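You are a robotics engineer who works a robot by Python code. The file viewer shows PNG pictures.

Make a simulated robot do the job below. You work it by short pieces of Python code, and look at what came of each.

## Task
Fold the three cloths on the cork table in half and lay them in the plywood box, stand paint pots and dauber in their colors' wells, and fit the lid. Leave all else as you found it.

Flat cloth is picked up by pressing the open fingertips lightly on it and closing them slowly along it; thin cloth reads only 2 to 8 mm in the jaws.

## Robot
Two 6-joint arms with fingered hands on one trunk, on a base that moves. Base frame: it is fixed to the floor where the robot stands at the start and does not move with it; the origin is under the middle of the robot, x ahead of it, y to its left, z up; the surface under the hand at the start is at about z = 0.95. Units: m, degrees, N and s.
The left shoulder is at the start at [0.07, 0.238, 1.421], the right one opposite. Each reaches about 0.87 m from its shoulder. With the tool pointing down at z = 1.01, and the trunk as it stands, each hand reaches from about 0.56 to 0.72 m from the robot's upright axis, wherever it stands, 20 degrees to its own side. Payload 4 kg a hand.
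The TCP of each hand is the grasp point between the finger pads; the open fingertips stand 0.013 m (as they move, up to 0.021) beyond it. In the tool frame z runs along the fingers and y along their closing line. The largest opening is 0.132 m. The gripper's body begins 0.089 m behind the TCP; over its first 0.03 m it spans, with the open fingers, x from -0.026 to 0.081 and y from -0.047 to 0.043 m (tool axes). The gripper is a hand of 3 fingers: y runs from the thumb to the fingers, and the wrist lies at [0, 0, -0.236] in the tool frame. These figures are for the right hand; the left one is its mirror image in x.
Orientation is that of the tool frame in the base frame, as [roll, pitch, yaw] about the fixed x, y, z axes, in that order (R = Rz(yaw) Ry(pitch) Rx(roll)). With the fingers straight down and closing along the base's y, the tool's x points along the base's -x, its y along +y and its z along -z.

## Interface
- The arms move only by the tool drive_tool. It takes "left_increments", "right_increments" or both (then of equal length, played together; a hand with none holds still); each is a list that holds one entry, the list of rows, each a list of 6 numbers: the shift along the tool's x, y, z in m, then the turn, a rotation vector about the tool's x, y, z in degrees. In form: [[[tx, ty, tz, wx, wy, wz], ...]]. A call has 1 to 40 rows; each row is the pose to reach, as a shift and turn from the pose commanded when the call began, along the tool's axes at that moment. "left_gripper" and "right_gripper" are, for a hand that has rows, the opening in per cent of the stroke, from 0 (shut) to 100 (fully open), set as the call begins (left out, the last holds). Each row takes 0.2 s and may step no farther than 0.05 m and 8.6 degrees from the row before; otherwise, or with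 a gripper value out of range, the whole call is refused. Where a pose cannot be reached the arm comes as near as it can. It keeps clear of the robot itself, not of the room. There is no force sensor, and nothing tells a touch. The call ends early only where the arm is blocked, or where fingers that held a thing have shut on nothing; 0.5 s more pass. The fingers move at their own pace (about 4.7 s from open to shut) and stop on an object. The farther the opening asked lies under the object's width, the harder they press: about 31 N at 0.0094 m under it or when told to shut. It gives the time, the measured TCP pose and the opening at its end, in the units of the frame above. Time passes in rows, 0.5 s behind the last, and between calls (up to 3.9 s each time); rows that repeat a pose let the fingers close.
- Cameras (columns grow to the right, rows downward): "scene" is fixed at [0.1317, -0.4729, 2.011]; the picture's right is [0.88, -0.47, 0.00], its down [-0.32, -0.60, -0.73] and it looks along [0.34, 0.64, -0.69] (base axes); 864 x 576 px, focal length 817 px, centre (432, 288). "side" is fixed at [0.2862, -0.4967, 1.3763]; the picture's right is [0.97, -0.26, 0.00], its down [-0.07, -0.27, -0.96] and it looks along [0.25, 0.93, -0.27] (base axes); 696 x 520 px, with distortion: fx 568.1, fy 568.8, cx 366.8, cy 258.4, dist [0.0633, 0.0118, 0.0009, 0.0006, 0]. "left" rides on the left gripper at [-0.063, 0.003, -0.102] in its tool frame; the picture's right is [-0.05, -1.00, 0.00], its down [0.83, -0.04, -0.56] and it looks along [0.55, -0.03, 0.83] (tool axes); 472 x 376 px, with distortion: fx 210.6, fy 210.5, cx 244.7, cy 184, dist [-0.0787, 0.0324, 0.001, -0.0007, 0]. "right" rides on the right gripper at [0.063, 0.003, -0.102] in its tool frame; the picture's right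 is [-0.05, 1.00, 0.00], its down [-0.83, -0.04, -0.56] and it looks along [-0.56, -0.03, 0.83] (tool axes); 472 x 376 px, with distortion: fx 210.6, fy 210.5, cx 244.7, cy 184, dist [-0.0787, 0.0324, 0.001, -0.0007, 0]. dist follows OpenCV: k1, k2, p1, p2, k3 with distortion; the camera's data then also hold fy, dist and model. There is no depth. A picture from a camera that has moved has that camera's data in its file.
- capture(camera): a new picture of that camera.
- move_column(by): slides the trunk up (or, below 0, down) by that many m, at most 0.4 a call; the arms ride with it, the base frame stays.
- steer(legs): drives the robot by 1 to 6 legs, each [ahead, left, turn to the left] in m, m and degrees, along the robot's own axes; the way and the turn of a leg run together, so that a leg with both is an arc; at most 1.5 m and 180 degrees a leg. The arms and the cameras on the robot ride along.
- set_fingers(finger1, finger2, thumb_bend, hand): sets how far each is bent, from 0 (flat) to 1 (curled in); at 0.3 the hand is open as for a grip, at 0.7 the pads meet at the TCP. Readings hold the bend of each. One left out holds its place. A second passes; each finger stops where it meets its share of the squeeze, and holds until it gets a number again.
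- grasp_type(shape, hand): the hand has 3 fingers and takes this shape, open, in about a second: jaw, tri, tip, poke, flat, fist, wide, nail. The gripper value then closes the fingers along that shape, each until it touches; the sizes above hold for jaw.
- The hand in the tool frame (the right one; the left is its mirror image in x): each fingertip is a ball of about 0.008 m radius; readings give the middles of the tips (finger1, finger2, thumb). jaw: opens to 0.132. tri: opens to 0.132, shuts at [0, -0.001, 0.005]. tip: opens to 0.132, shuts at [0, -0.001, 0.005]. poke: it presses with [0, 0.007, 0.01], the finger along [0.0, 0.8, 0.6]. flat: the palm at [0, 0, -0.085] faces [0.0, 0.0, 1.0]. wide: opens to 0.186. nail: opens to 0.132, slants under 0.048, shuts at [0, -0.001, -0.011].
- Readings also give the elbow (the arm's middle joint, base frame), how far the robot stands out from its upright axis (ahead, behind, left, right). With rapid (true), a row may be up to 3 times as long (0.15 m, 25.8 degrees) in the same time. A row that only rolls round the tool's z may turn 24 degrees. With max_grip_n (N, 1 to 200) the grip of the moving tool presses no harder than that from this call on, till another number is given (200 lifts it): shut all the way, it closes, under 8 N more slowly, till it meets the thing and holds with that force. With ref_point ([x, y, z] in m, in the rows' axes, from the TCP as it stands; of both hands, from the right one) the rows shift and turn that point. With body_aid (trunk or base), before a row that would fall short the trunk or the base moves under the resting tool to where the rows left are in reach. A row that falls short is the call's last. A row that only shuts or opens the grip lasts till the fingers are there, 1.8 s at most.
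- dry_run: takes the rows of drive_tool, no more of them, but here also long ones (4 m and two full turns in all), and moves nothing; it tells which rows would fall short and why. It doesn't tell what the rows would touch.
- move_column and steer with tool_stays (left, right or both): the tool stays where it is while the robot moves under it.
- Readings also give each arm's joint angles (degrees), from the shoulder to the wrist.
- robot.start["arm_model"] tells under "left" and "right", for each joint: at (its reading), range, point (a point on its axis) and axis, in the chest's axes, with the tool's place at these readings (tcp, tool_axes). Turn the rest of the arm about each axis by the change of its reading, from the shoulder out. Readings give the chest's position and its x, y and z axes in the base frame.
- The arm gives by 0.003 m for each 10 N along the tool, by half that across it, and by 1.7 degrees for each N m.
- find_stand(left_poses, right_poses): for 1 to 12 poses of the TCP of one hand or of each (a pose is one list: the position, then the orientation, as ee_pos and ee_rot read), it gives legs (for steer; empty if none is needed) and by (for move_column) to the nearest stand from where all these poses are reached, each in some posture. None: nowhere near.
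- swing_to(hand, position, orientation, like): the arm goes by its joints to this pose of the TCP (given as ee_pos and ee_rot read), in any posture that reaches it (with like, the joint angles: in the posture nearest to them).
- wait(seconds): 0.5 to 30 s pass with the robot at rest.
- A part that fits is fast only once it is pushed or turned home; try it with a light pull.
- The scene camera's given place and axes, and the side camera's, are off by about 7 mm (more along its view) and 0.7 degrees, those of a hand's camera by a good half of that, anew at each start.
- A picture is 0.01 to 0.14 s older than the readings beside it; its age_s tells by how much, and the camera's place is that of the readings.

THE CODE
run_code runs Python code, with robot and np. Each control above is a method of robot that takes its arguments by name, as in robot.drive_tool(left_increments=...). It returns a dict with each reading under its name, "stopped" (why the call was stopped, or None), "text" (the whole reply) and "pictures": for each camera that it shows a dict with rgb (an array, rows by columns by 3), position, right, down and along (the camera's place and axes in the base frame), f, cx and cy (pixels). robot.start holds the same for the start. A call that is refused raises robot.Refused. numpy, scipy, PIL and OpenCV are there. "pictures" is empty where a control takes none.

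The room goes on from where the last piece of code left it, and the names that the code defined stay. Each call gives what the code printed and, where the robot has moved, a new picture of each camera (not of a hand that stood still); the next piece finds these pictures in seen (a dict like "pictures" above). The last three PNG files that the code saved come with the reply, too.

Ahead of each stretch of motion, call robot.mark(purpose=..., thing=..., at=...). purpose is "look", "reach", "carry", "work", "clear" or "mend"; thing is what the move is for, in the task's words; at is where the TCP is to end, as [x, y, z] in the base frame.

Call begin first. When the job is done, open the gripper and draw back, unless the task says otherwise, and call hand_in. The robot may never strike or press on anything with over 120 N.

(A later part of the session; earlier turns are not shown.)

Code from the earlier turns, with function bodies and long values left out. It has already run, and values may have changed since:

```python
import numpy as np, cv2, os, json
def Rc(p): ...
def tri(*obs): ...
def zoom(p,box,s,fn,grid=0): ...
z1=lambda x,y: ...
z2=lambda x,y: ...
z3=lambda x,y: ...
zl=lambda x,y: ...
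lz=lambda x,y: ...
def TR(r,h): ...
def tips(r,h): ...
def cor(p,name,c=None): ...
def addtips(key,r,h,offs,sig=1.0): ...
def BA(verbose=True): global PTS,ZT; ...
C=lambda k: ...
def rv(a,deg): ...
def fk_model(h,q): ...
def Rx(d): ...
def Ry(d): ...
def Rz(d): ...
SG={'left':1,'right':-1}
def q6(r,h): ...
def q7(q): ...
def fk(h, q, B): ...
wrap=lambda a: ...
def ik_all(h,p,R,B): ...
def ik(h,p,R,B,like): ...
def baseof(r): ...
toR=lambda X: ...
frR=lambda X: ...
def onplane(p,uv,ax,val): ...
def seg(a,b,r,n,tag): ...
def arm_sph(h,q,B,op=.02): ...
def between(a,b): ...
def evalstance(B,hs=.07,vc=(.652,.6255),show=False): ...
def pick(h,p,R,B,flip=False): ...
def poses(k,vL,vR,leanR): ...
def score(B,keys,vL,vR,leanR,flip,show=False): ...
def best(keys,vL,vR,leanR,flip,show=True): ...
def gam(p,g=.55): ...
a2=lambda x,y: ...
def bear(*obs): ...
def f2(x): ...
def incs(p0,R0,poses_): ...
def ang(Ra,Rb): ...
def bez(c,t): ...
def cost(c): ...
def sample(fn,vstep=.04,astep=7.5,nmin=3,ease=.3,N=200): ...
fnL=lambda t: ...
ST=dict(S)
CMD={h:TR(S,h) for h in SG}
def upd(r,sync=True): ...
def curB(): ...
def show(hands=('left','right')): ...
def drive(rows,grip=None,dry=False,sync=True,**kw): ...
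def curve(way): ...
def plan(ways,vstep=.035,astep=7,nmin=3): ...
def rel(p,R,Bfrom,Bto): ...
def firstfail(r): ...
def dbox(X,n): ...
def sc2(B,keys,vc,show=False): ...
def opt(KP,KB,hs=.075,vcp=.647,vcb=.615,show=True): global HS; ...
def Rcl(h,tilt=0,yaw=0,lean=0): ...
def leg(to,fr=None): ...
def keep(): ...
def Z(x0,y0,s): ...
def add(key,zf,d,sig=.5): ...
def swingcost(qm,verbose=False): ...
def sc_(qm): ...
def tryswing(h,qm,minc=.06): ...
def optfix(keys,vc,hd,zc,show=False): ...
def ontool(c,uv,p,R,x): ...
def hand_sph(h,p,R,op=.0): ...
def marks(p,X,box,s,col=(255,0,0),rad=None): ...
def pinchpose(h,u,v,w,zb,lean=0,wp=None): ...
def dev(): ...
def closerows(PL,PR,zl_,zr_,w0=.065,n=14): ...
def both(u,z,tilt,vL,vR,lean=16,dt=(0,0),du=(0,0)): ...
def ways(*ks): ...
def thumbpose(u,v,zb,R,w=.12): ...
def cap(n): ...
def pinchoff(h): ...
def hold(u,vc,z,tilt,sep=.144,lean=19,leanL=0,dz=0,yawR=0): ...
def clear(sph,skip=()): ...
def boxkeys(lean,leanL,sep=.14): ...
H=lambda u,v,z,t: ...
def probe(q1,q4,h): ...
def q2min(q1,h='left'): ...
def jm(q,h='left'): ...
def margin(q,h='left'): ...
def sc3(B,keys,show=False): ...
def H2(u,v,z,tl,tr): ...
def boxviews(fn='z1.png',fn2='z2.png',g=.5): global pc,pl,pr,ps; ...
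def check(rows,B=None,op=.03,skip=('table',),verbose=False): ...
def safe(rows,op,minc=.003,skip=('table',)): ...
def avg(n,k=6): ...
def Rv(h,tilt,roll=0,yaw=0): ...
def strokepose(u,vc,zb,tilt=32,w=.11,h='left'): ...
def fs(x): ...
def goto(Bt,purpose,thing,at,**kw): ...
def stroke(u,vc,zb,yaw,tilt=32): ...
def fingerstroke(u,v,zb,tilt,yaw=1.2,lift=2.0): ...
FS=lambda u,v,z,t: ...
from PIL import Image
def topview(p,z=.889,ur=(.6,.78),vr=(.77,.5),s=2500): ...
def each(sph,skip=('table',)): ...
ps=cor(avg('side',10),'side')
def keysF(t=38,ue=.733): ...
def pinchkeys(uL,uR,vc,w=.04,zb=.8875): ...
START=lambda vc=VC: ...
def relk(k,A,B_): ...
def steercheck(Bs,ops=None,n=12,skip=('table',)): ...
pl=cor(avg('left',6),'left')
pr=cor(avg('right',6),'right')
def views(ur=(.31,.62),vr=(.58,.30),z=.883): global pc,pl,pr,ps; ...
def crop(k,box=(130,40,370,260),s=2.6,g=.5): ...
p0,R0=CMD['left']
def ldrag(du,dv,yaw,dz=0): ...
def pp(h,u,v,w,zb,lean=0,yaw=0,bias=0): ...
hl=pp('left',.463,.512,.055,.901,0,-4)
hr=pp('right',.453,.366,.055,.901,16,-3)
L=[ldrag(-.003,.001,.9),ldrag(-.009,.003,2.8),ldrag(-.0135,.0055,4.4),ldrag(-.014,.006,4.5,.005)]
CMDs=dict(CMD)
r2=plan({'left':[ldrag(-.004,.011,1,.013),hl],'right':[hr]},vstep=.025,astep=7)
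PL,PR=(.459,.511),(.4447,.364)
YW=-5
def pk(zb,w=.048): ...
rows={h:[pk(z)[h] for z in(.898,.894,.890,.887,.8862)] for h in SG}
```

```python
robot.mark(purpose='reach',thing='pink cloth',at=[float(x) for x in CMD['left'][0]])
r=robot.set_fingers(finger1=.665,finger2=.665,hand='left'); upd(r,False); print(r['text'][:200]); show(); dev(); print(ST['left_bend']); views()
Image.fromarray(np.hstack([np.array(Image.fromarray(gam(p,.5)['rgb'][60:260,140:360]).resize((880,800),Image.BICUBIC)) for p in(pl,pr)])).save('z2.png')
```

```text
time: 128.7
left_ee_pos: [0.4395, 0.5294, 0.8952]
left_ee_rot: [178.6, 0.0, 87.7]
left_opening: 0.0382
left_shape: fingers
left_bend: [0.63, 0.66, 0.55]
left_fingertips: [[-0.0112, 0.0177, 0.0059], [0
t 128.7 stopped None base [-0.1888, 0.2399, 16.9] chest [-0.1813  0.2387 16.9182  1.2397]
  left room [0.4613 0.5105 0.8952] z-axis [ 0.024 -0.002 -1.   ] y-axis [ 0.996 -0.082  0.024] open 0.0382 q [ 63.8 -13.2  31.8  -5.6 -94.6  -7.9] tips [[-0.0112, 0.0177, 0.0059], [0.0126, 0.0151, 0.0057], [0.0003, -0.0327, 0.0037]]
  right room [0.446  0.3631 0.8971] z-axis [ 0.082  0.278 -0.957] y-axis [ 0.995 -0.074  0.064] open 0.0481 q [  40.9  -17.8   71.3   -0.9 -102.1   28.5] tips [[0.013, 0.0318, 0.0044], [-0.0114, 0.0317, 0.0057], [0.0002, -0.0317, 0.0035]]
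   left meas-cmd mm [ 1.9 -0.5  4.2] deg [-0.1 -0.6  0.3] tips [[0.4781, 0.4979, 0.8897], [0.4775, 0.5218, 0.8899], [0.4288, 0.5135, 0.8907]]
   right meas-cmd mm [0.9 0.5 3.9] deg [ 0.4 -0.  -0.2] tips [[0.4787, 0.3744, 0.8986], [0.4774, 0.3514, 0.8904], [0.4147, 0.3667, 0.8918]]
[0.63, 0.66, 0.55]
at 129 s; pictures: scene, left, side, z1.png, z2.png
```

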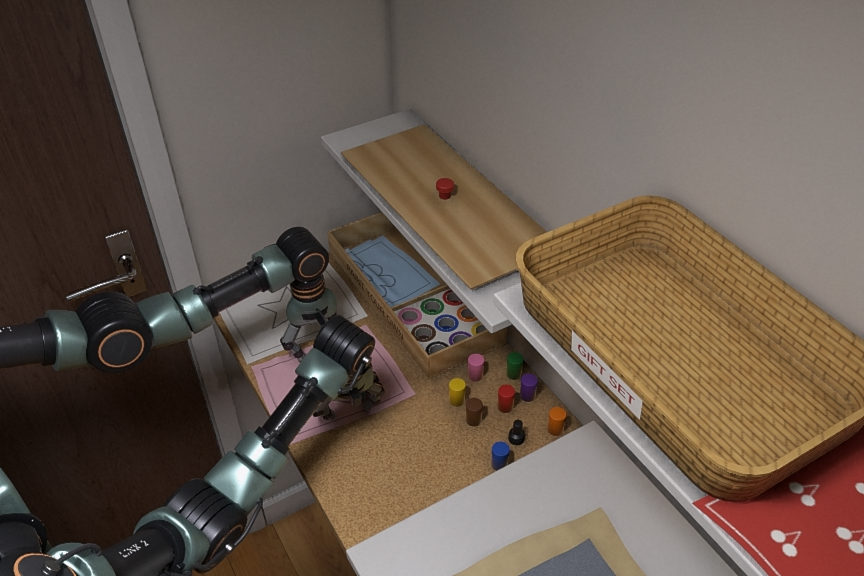

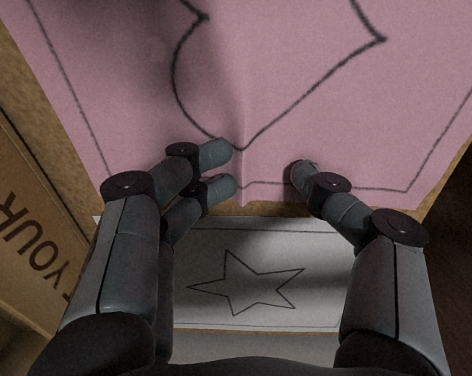

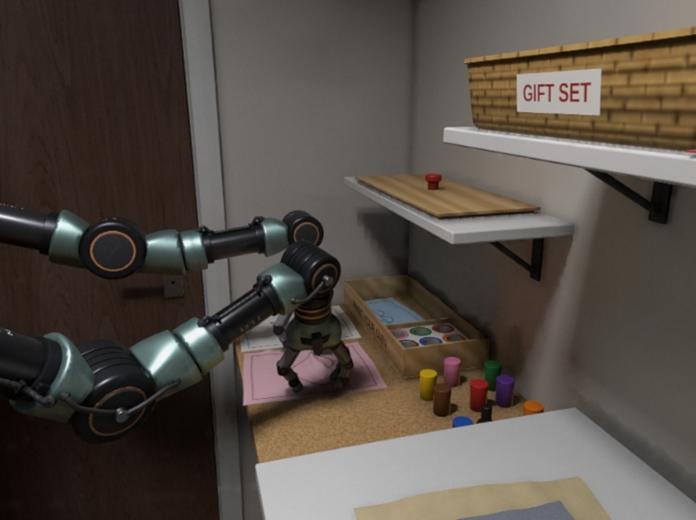

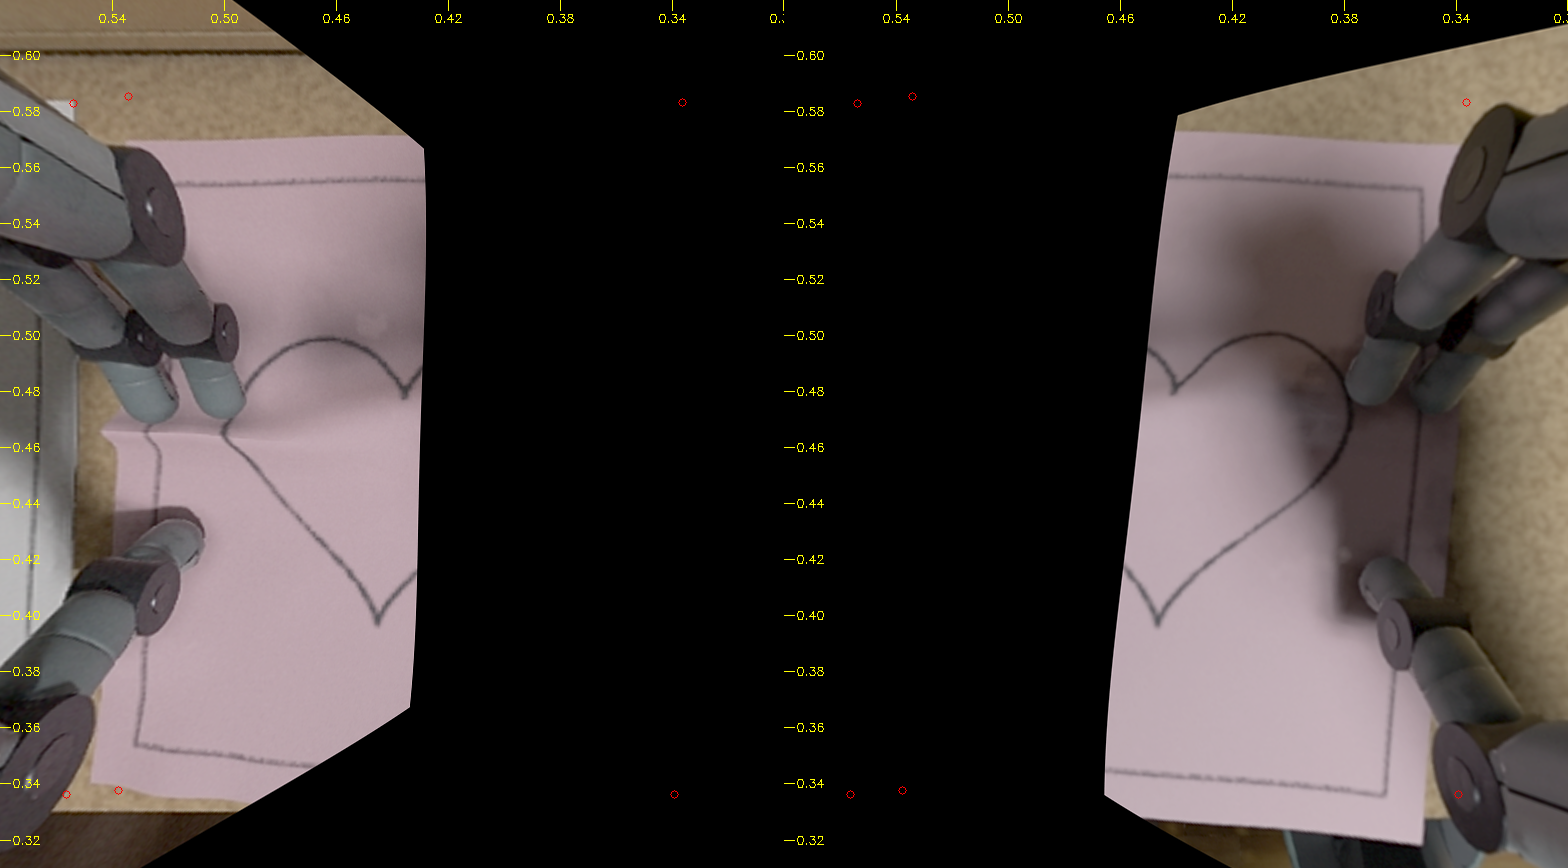

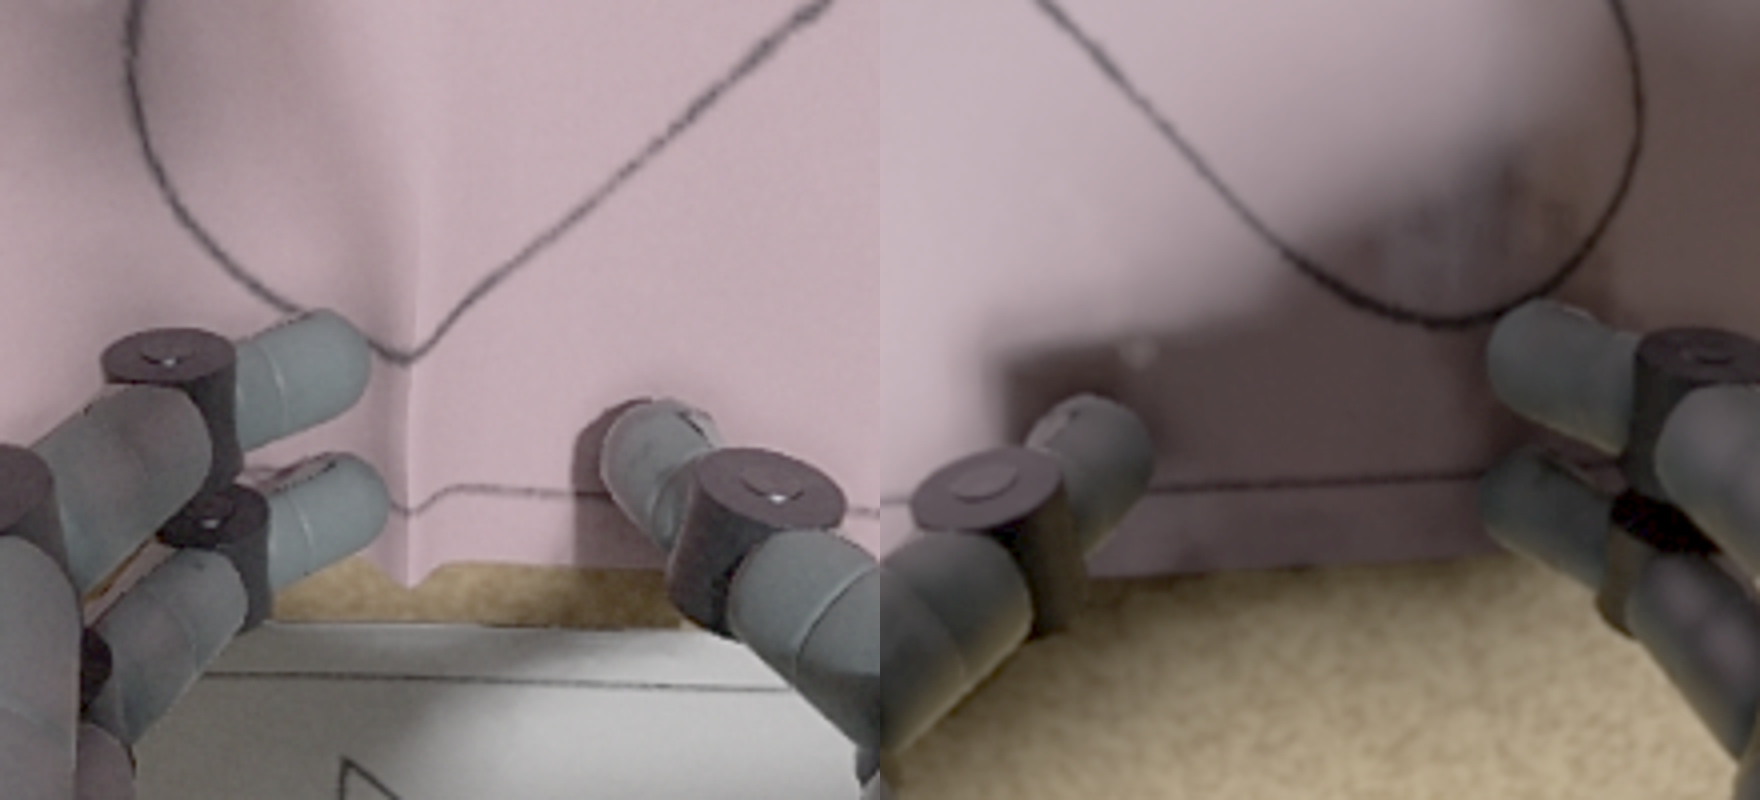

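```python
def close_views():
    views()
    Image.fromarray(np.hstack([np.array(Image.fromarray(gam(p,.5)['rgb'][60:260,140:360]).resize((880,800),Image.BICUBIC)) for p in(pl,pr)])).save('z2.png')
r=robot.set_fingers(thumb_bend=.71,hand='left'); upd(r,False); show(); dev(); print(ST['left_bend']); close_views()
```

```text
t 129.7 stopped None base [-0.1889, 0.2399, 16.9] chest [-0.1826  0.2388 16.9308  1.2397]
  left room [0.4576 0.511  0.8953] z-axis [ 0.01  -0.001 -1.   ] y-axis [ 0.997 -0.082  0.01 ] open 0.0133 q [ 64.3 -13.2  30.9  -5.7 -95.   -7.9] tips [[-0.0115, 0.0146, 0.0051], [0.0116, 0.0145, 0.0061], [-0.0004, -0.0105, 0.0037]]
  right room [0.4457 0.3632 0.8972] z-axis [ 0.083  0.272 -0.959] y-axis [ 0.995 -0.075  0.065] open 0.0484 q [  41.1  -17.8   70.9   -1.2 -102.    28.5] tips [[0.013, 0.0318, 0.0044], [-0.0114, 0.0317, 0.0057], [0.0, -0.0331, 0.0035]]
   left meas-cmd mm [-1.8 -0.   4.3] deg [0.  0.2 0.3] tips [[0.4713, 0.4983, 0.8904], [0.4731, 0.5214, 0.8894], [0.4471, 0.5114, 0.8915]]
   right meas-cmd mm [0.6 0.5 4. ] deg [ 0.1 -0.1 -0.3] tips [[0.4784, 0.3745, 0.8987], [0.4771, 0.3514, 0.8906], [0.4131, 0.3666, 0.8917]]
[0.66, 0.66, 0.7]
at 130 s; pictures: scene, left, side, z1.png, z2.png
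```

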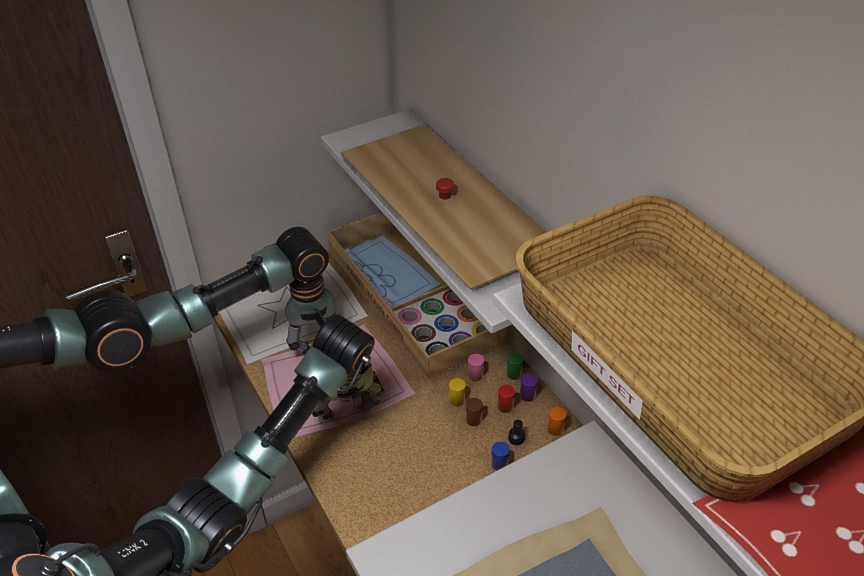

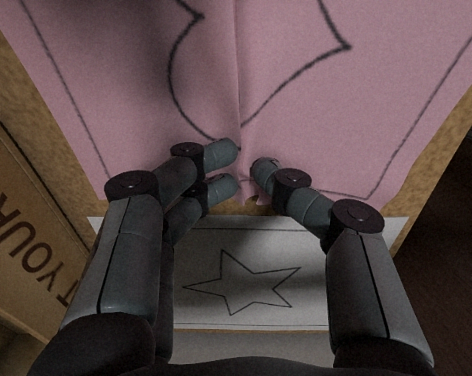

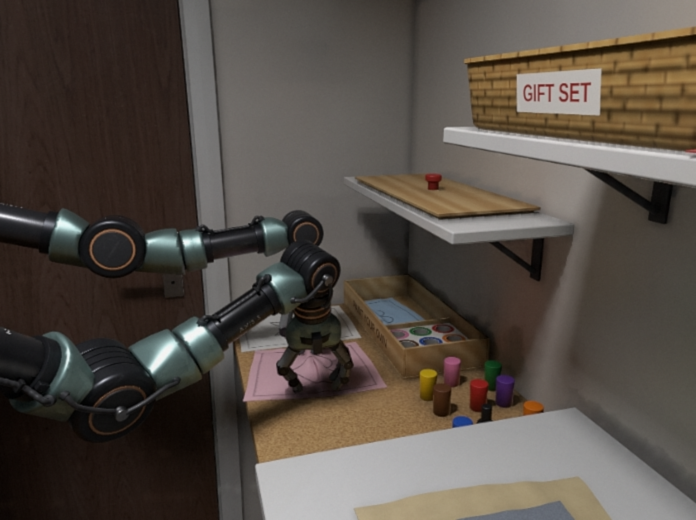

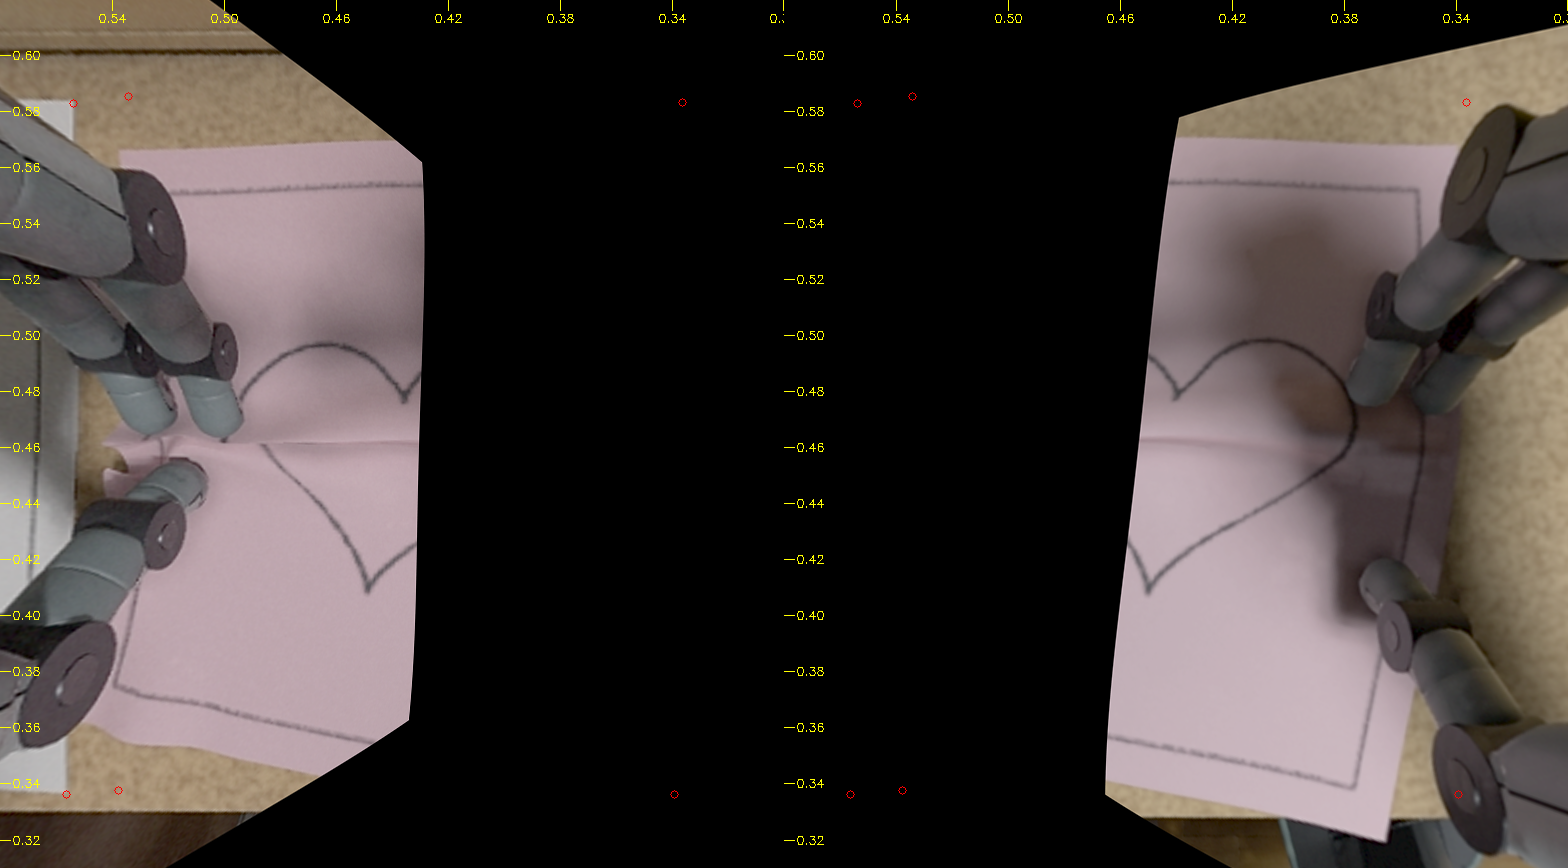

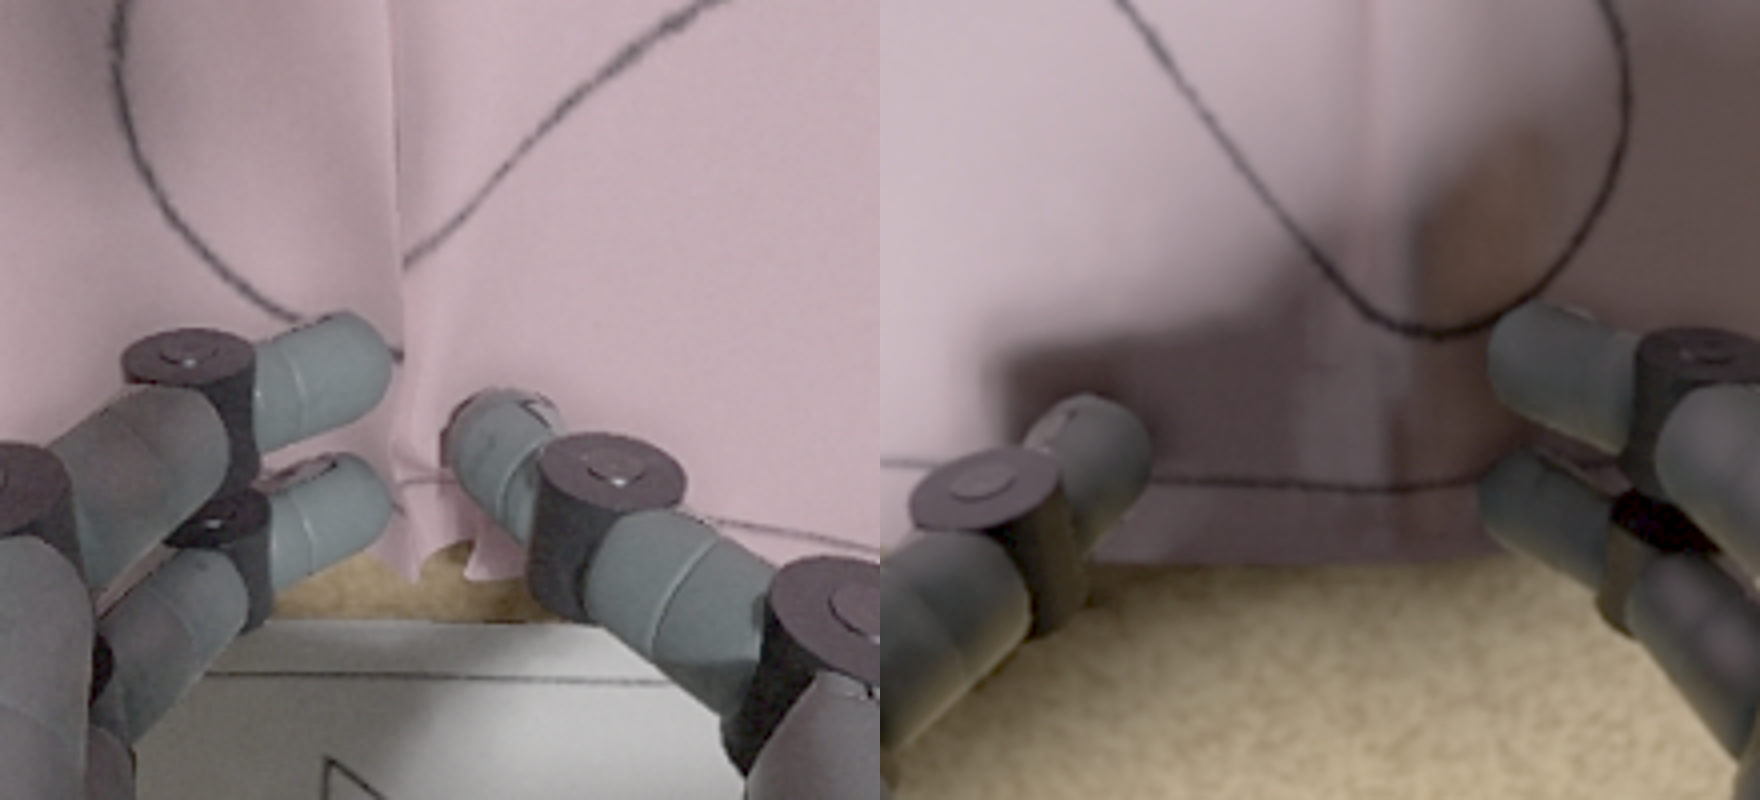

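```python
robot.mark(purpose='reach',thing='pink cloth',at=[float(x) for x in CMD['right'][0]])
r=robot.set_fingers(finger1=.665,finger2=.665,hand='right'); upd(r,False); dev(); p1=cor(avg('right',4),'right')
r=robot.set_fingers(thumb_bend=.70,hand='right'); upd(r,False); show(); dev(); print(ST['right_bend']); views()
Image.fromarray(np.hstack([np.array(Image.fromarray(gam(p,.45)['rgb'][60:260,140:360]).resize((880,800),Image.BICUBIC)) for p in(p1,pr)])).save('z2.png')
zoom(gam(ps,.55),(240,325,410,415),8,'z3.png',10)
```

```text
left meas-cmd mm [-1.3 -0.1  4.1] deg [-0.  -0.   0.3] tips [[0.4718, 0.4982, 0.8902], [0.4726, 0.5221, 0.8902], [0.4482, 0.5117, 0.8911]]
   right meas-cmd mm [0.8 0.2 4.3] deg [ 0.1 -0.2 -0.3] tips [[0.4614, 0.3746, 0.8965], [0.4525, 0.3519, 0.891], [0.4123, 0.3667, 0.8913]]
t 131.7 stopped None base [-0.189, 0.2399, 16.9] chest [-0.1844  0.2386 16.9237  1.2398]
  left room [0.4574 0.5109 0.895 ] z-axis [ 0.018  0.    -1.   ] y-axis [ 0.996 -0.082  0.017] open 0.0117 q [ 64.1 -13.2  30.9  -5.7 -94.6  -7.9] tips [[-0.0115, 0.0146, 0.0051], [0.0127, 0.0139, 0.006], [0.001, -0.0087, 0.004]]
  right room [0.4414 0.3637 0.8986] z-axis [ 0.071  0.273 -0.959] y-axis [ 0.996 -0.071  0.054] open 0.0231 q [  41.2  -17.9   70.8   -0.9 -102.7   28.7] tips [[0.0118, 0.0145, 0.0055], [-0.012, 0.0059, 0.0044], [0.0, -0.0222, 0.0062]]
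   left meas-cmd mm [-2.  -0.1  4. ] deg [ 0.1 -0.2  0.3] tips [[0.4711, 0.4982, 0.8901], [0.4724, 0.5224, 0.8893], [0.4489, 0.5126, 0.8909]]
   right meas-cmd mm [-3.7  1.1  5.4] deg [ 0.2  0.6 -0.1] tips [[0.4569, 0.3755, 0.8974], [0.447, 0.353, 0.8914], [0.4197, 0.367, 0.8915]]
[0.66, 0.71, 0.65]
at 132 s; pictures: scene, right, side, z1.png, z2.png, z3.png
```

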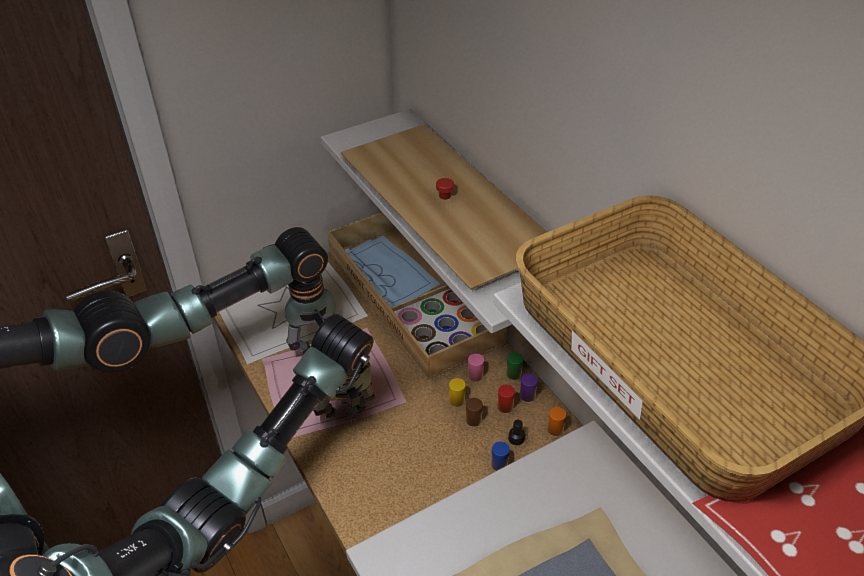

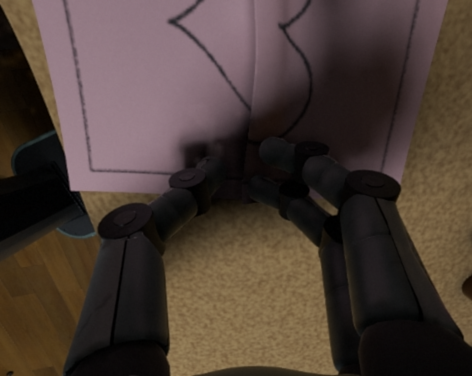

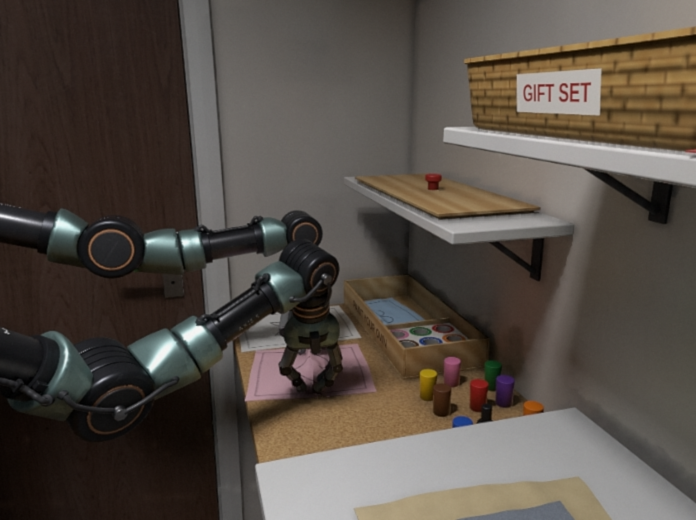

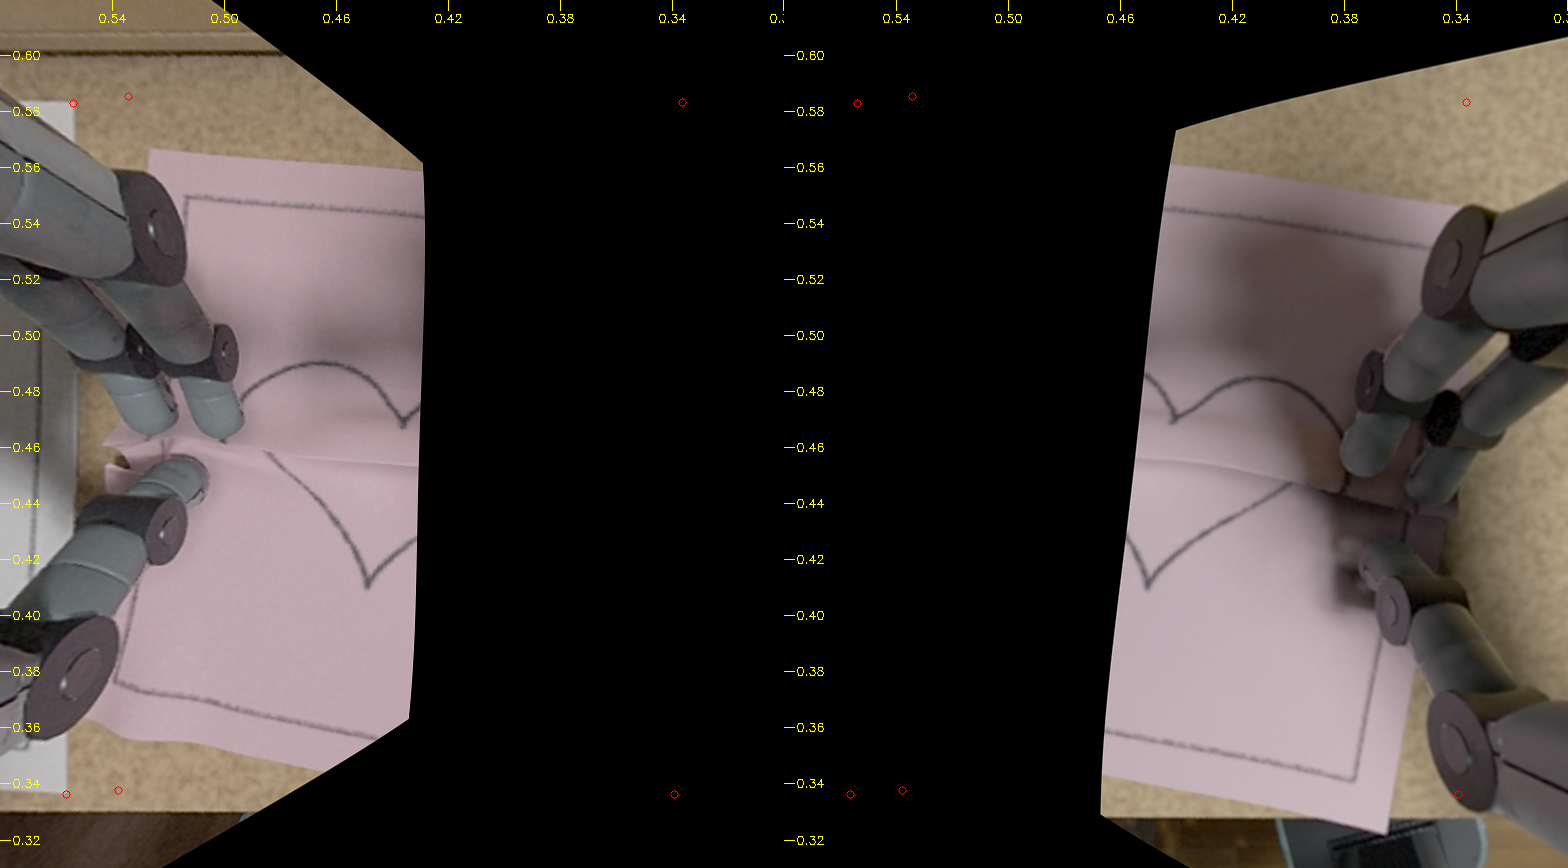

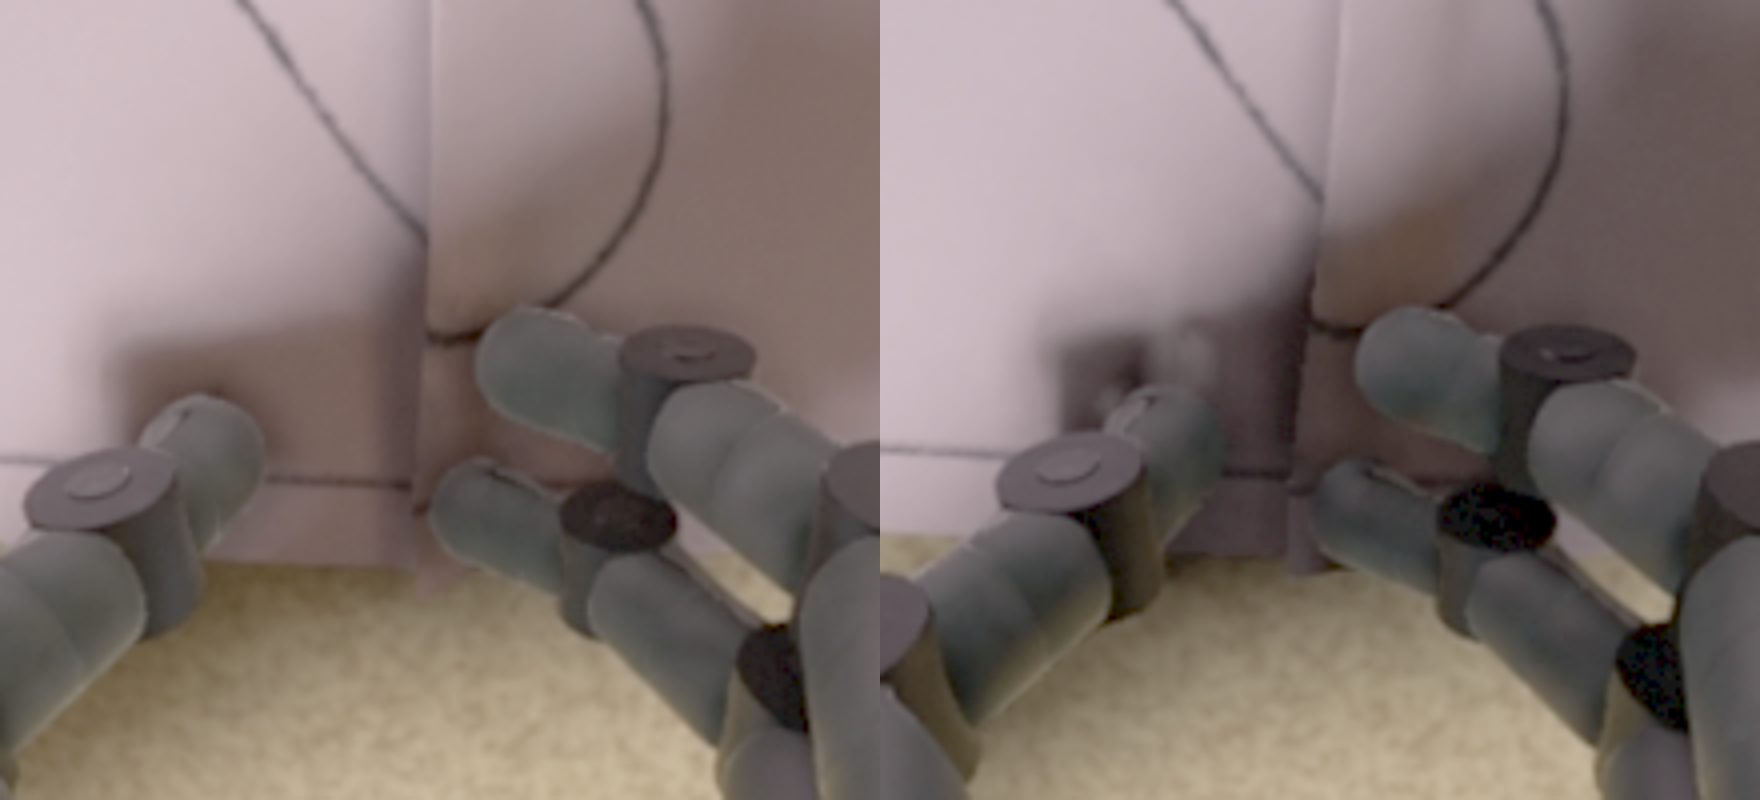

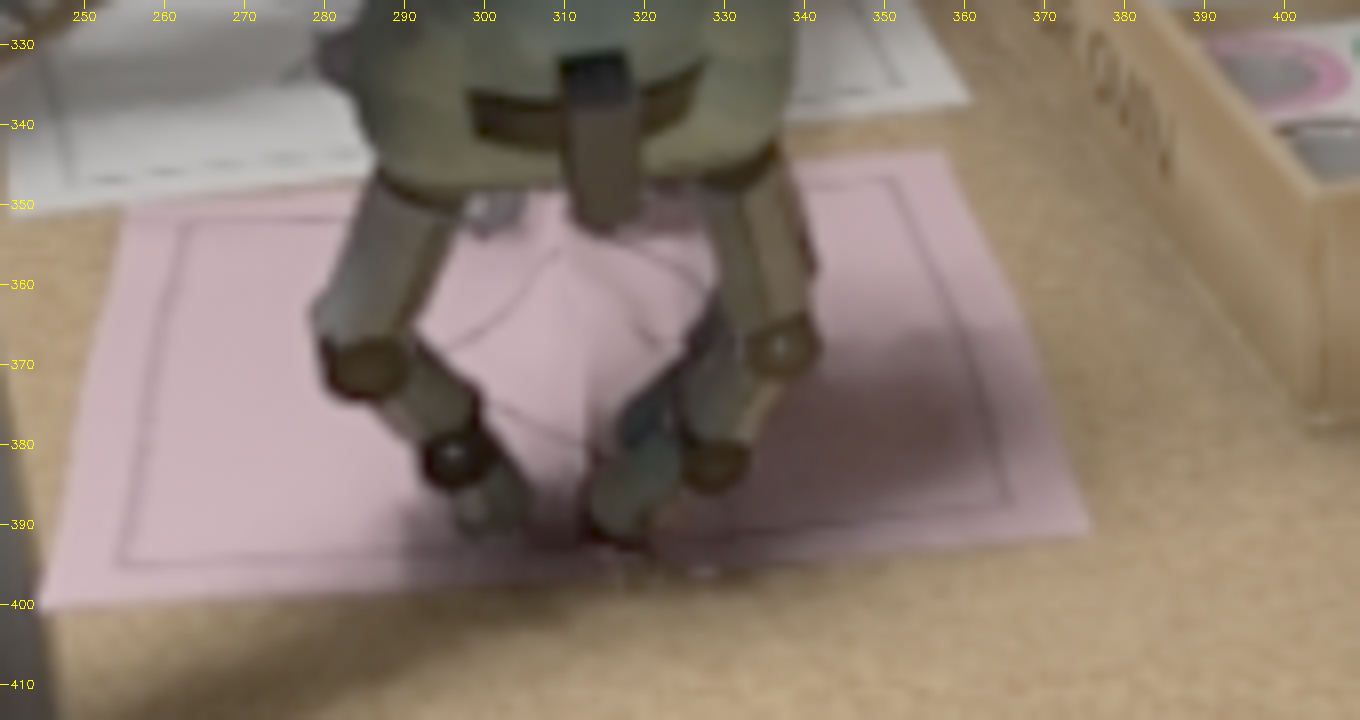

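```python
pR_=(CMD['right'][0]+np.array([0,0,.0022]),CMD['right'][1]); pL_=(CMD['left'][0]+np.array([0,0,.001]),CMD['left'][1])
rows={'left':[pL_]*8,'right':[pR_]*8}
robot.mark(purpose='reach',thing='pink cloth',at=[float(x) for x in pL_[0]])
drive(rows,grip={'left':0,'right':0},sync=False); show(); dev(); print(ST['left_bend'],ST['right_bend']); keep(); close_views()
zoom(gam(ps,.55),(240,325,410,415),8,'z3.png',10)
```

```text
t 133.8 stopped None base [-0.1889, 0.2399, 16.9] chest [-0.1811  0.239  16.9237  1.2397]
  left room [0.4607 0.5109 0.8956] z-axis [ 0.019 -0.002 -1.   ] y-axis [ 0.996 -0.082  0.019] open 0.0 q [ 64.  -13.2  31.6  -5.6 -94.9  -7.9] tips [[-0.0125, 0.0058, 0.0057], [0.0118, 0.004, 0.0049], [0.0003, -0.0038, 0.0046]]
  right room [0.445  0.3625 0.8954] z-axis [ 0.081  0.269 -0.96 ] y-axis [ 0.995 -0.074  0.064] open 0.0 q [  40.8  -18.    71.4   -1.5 -102.2   28.4] tips [[0.0113, -0.006, 0.0008], [-0.0119, -0.009, 0.0002], [-0.0003, 0.0094, -0.0029]]
   left meas-cmd mm [ 1.3 -0.1  3.6] deg [-0.  -0.3  0.3] tips [[0.4656, 0.4979, 0.89], [0.4657, 0.5223, 0.8908], [0.457, 0.5115, 0.8909]]
   right meas-cmd mm [-0.1 -0.2 -0. ] deg [-0.1  0.  -0.2] tips [[0.4397, 0.374, 0.8973], [0.4354, 0.3518, 0.8914], [0.4541, 0.3607, 0.8987]]
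[0.71, 0.72, 0.7] [0.77, 0.77, 0.93]
kept 24 ['scene', 'right', 'left', 'side']
at 135 s; pictures: scene, right, left, side, z1.png, z2.png, z3.png
```

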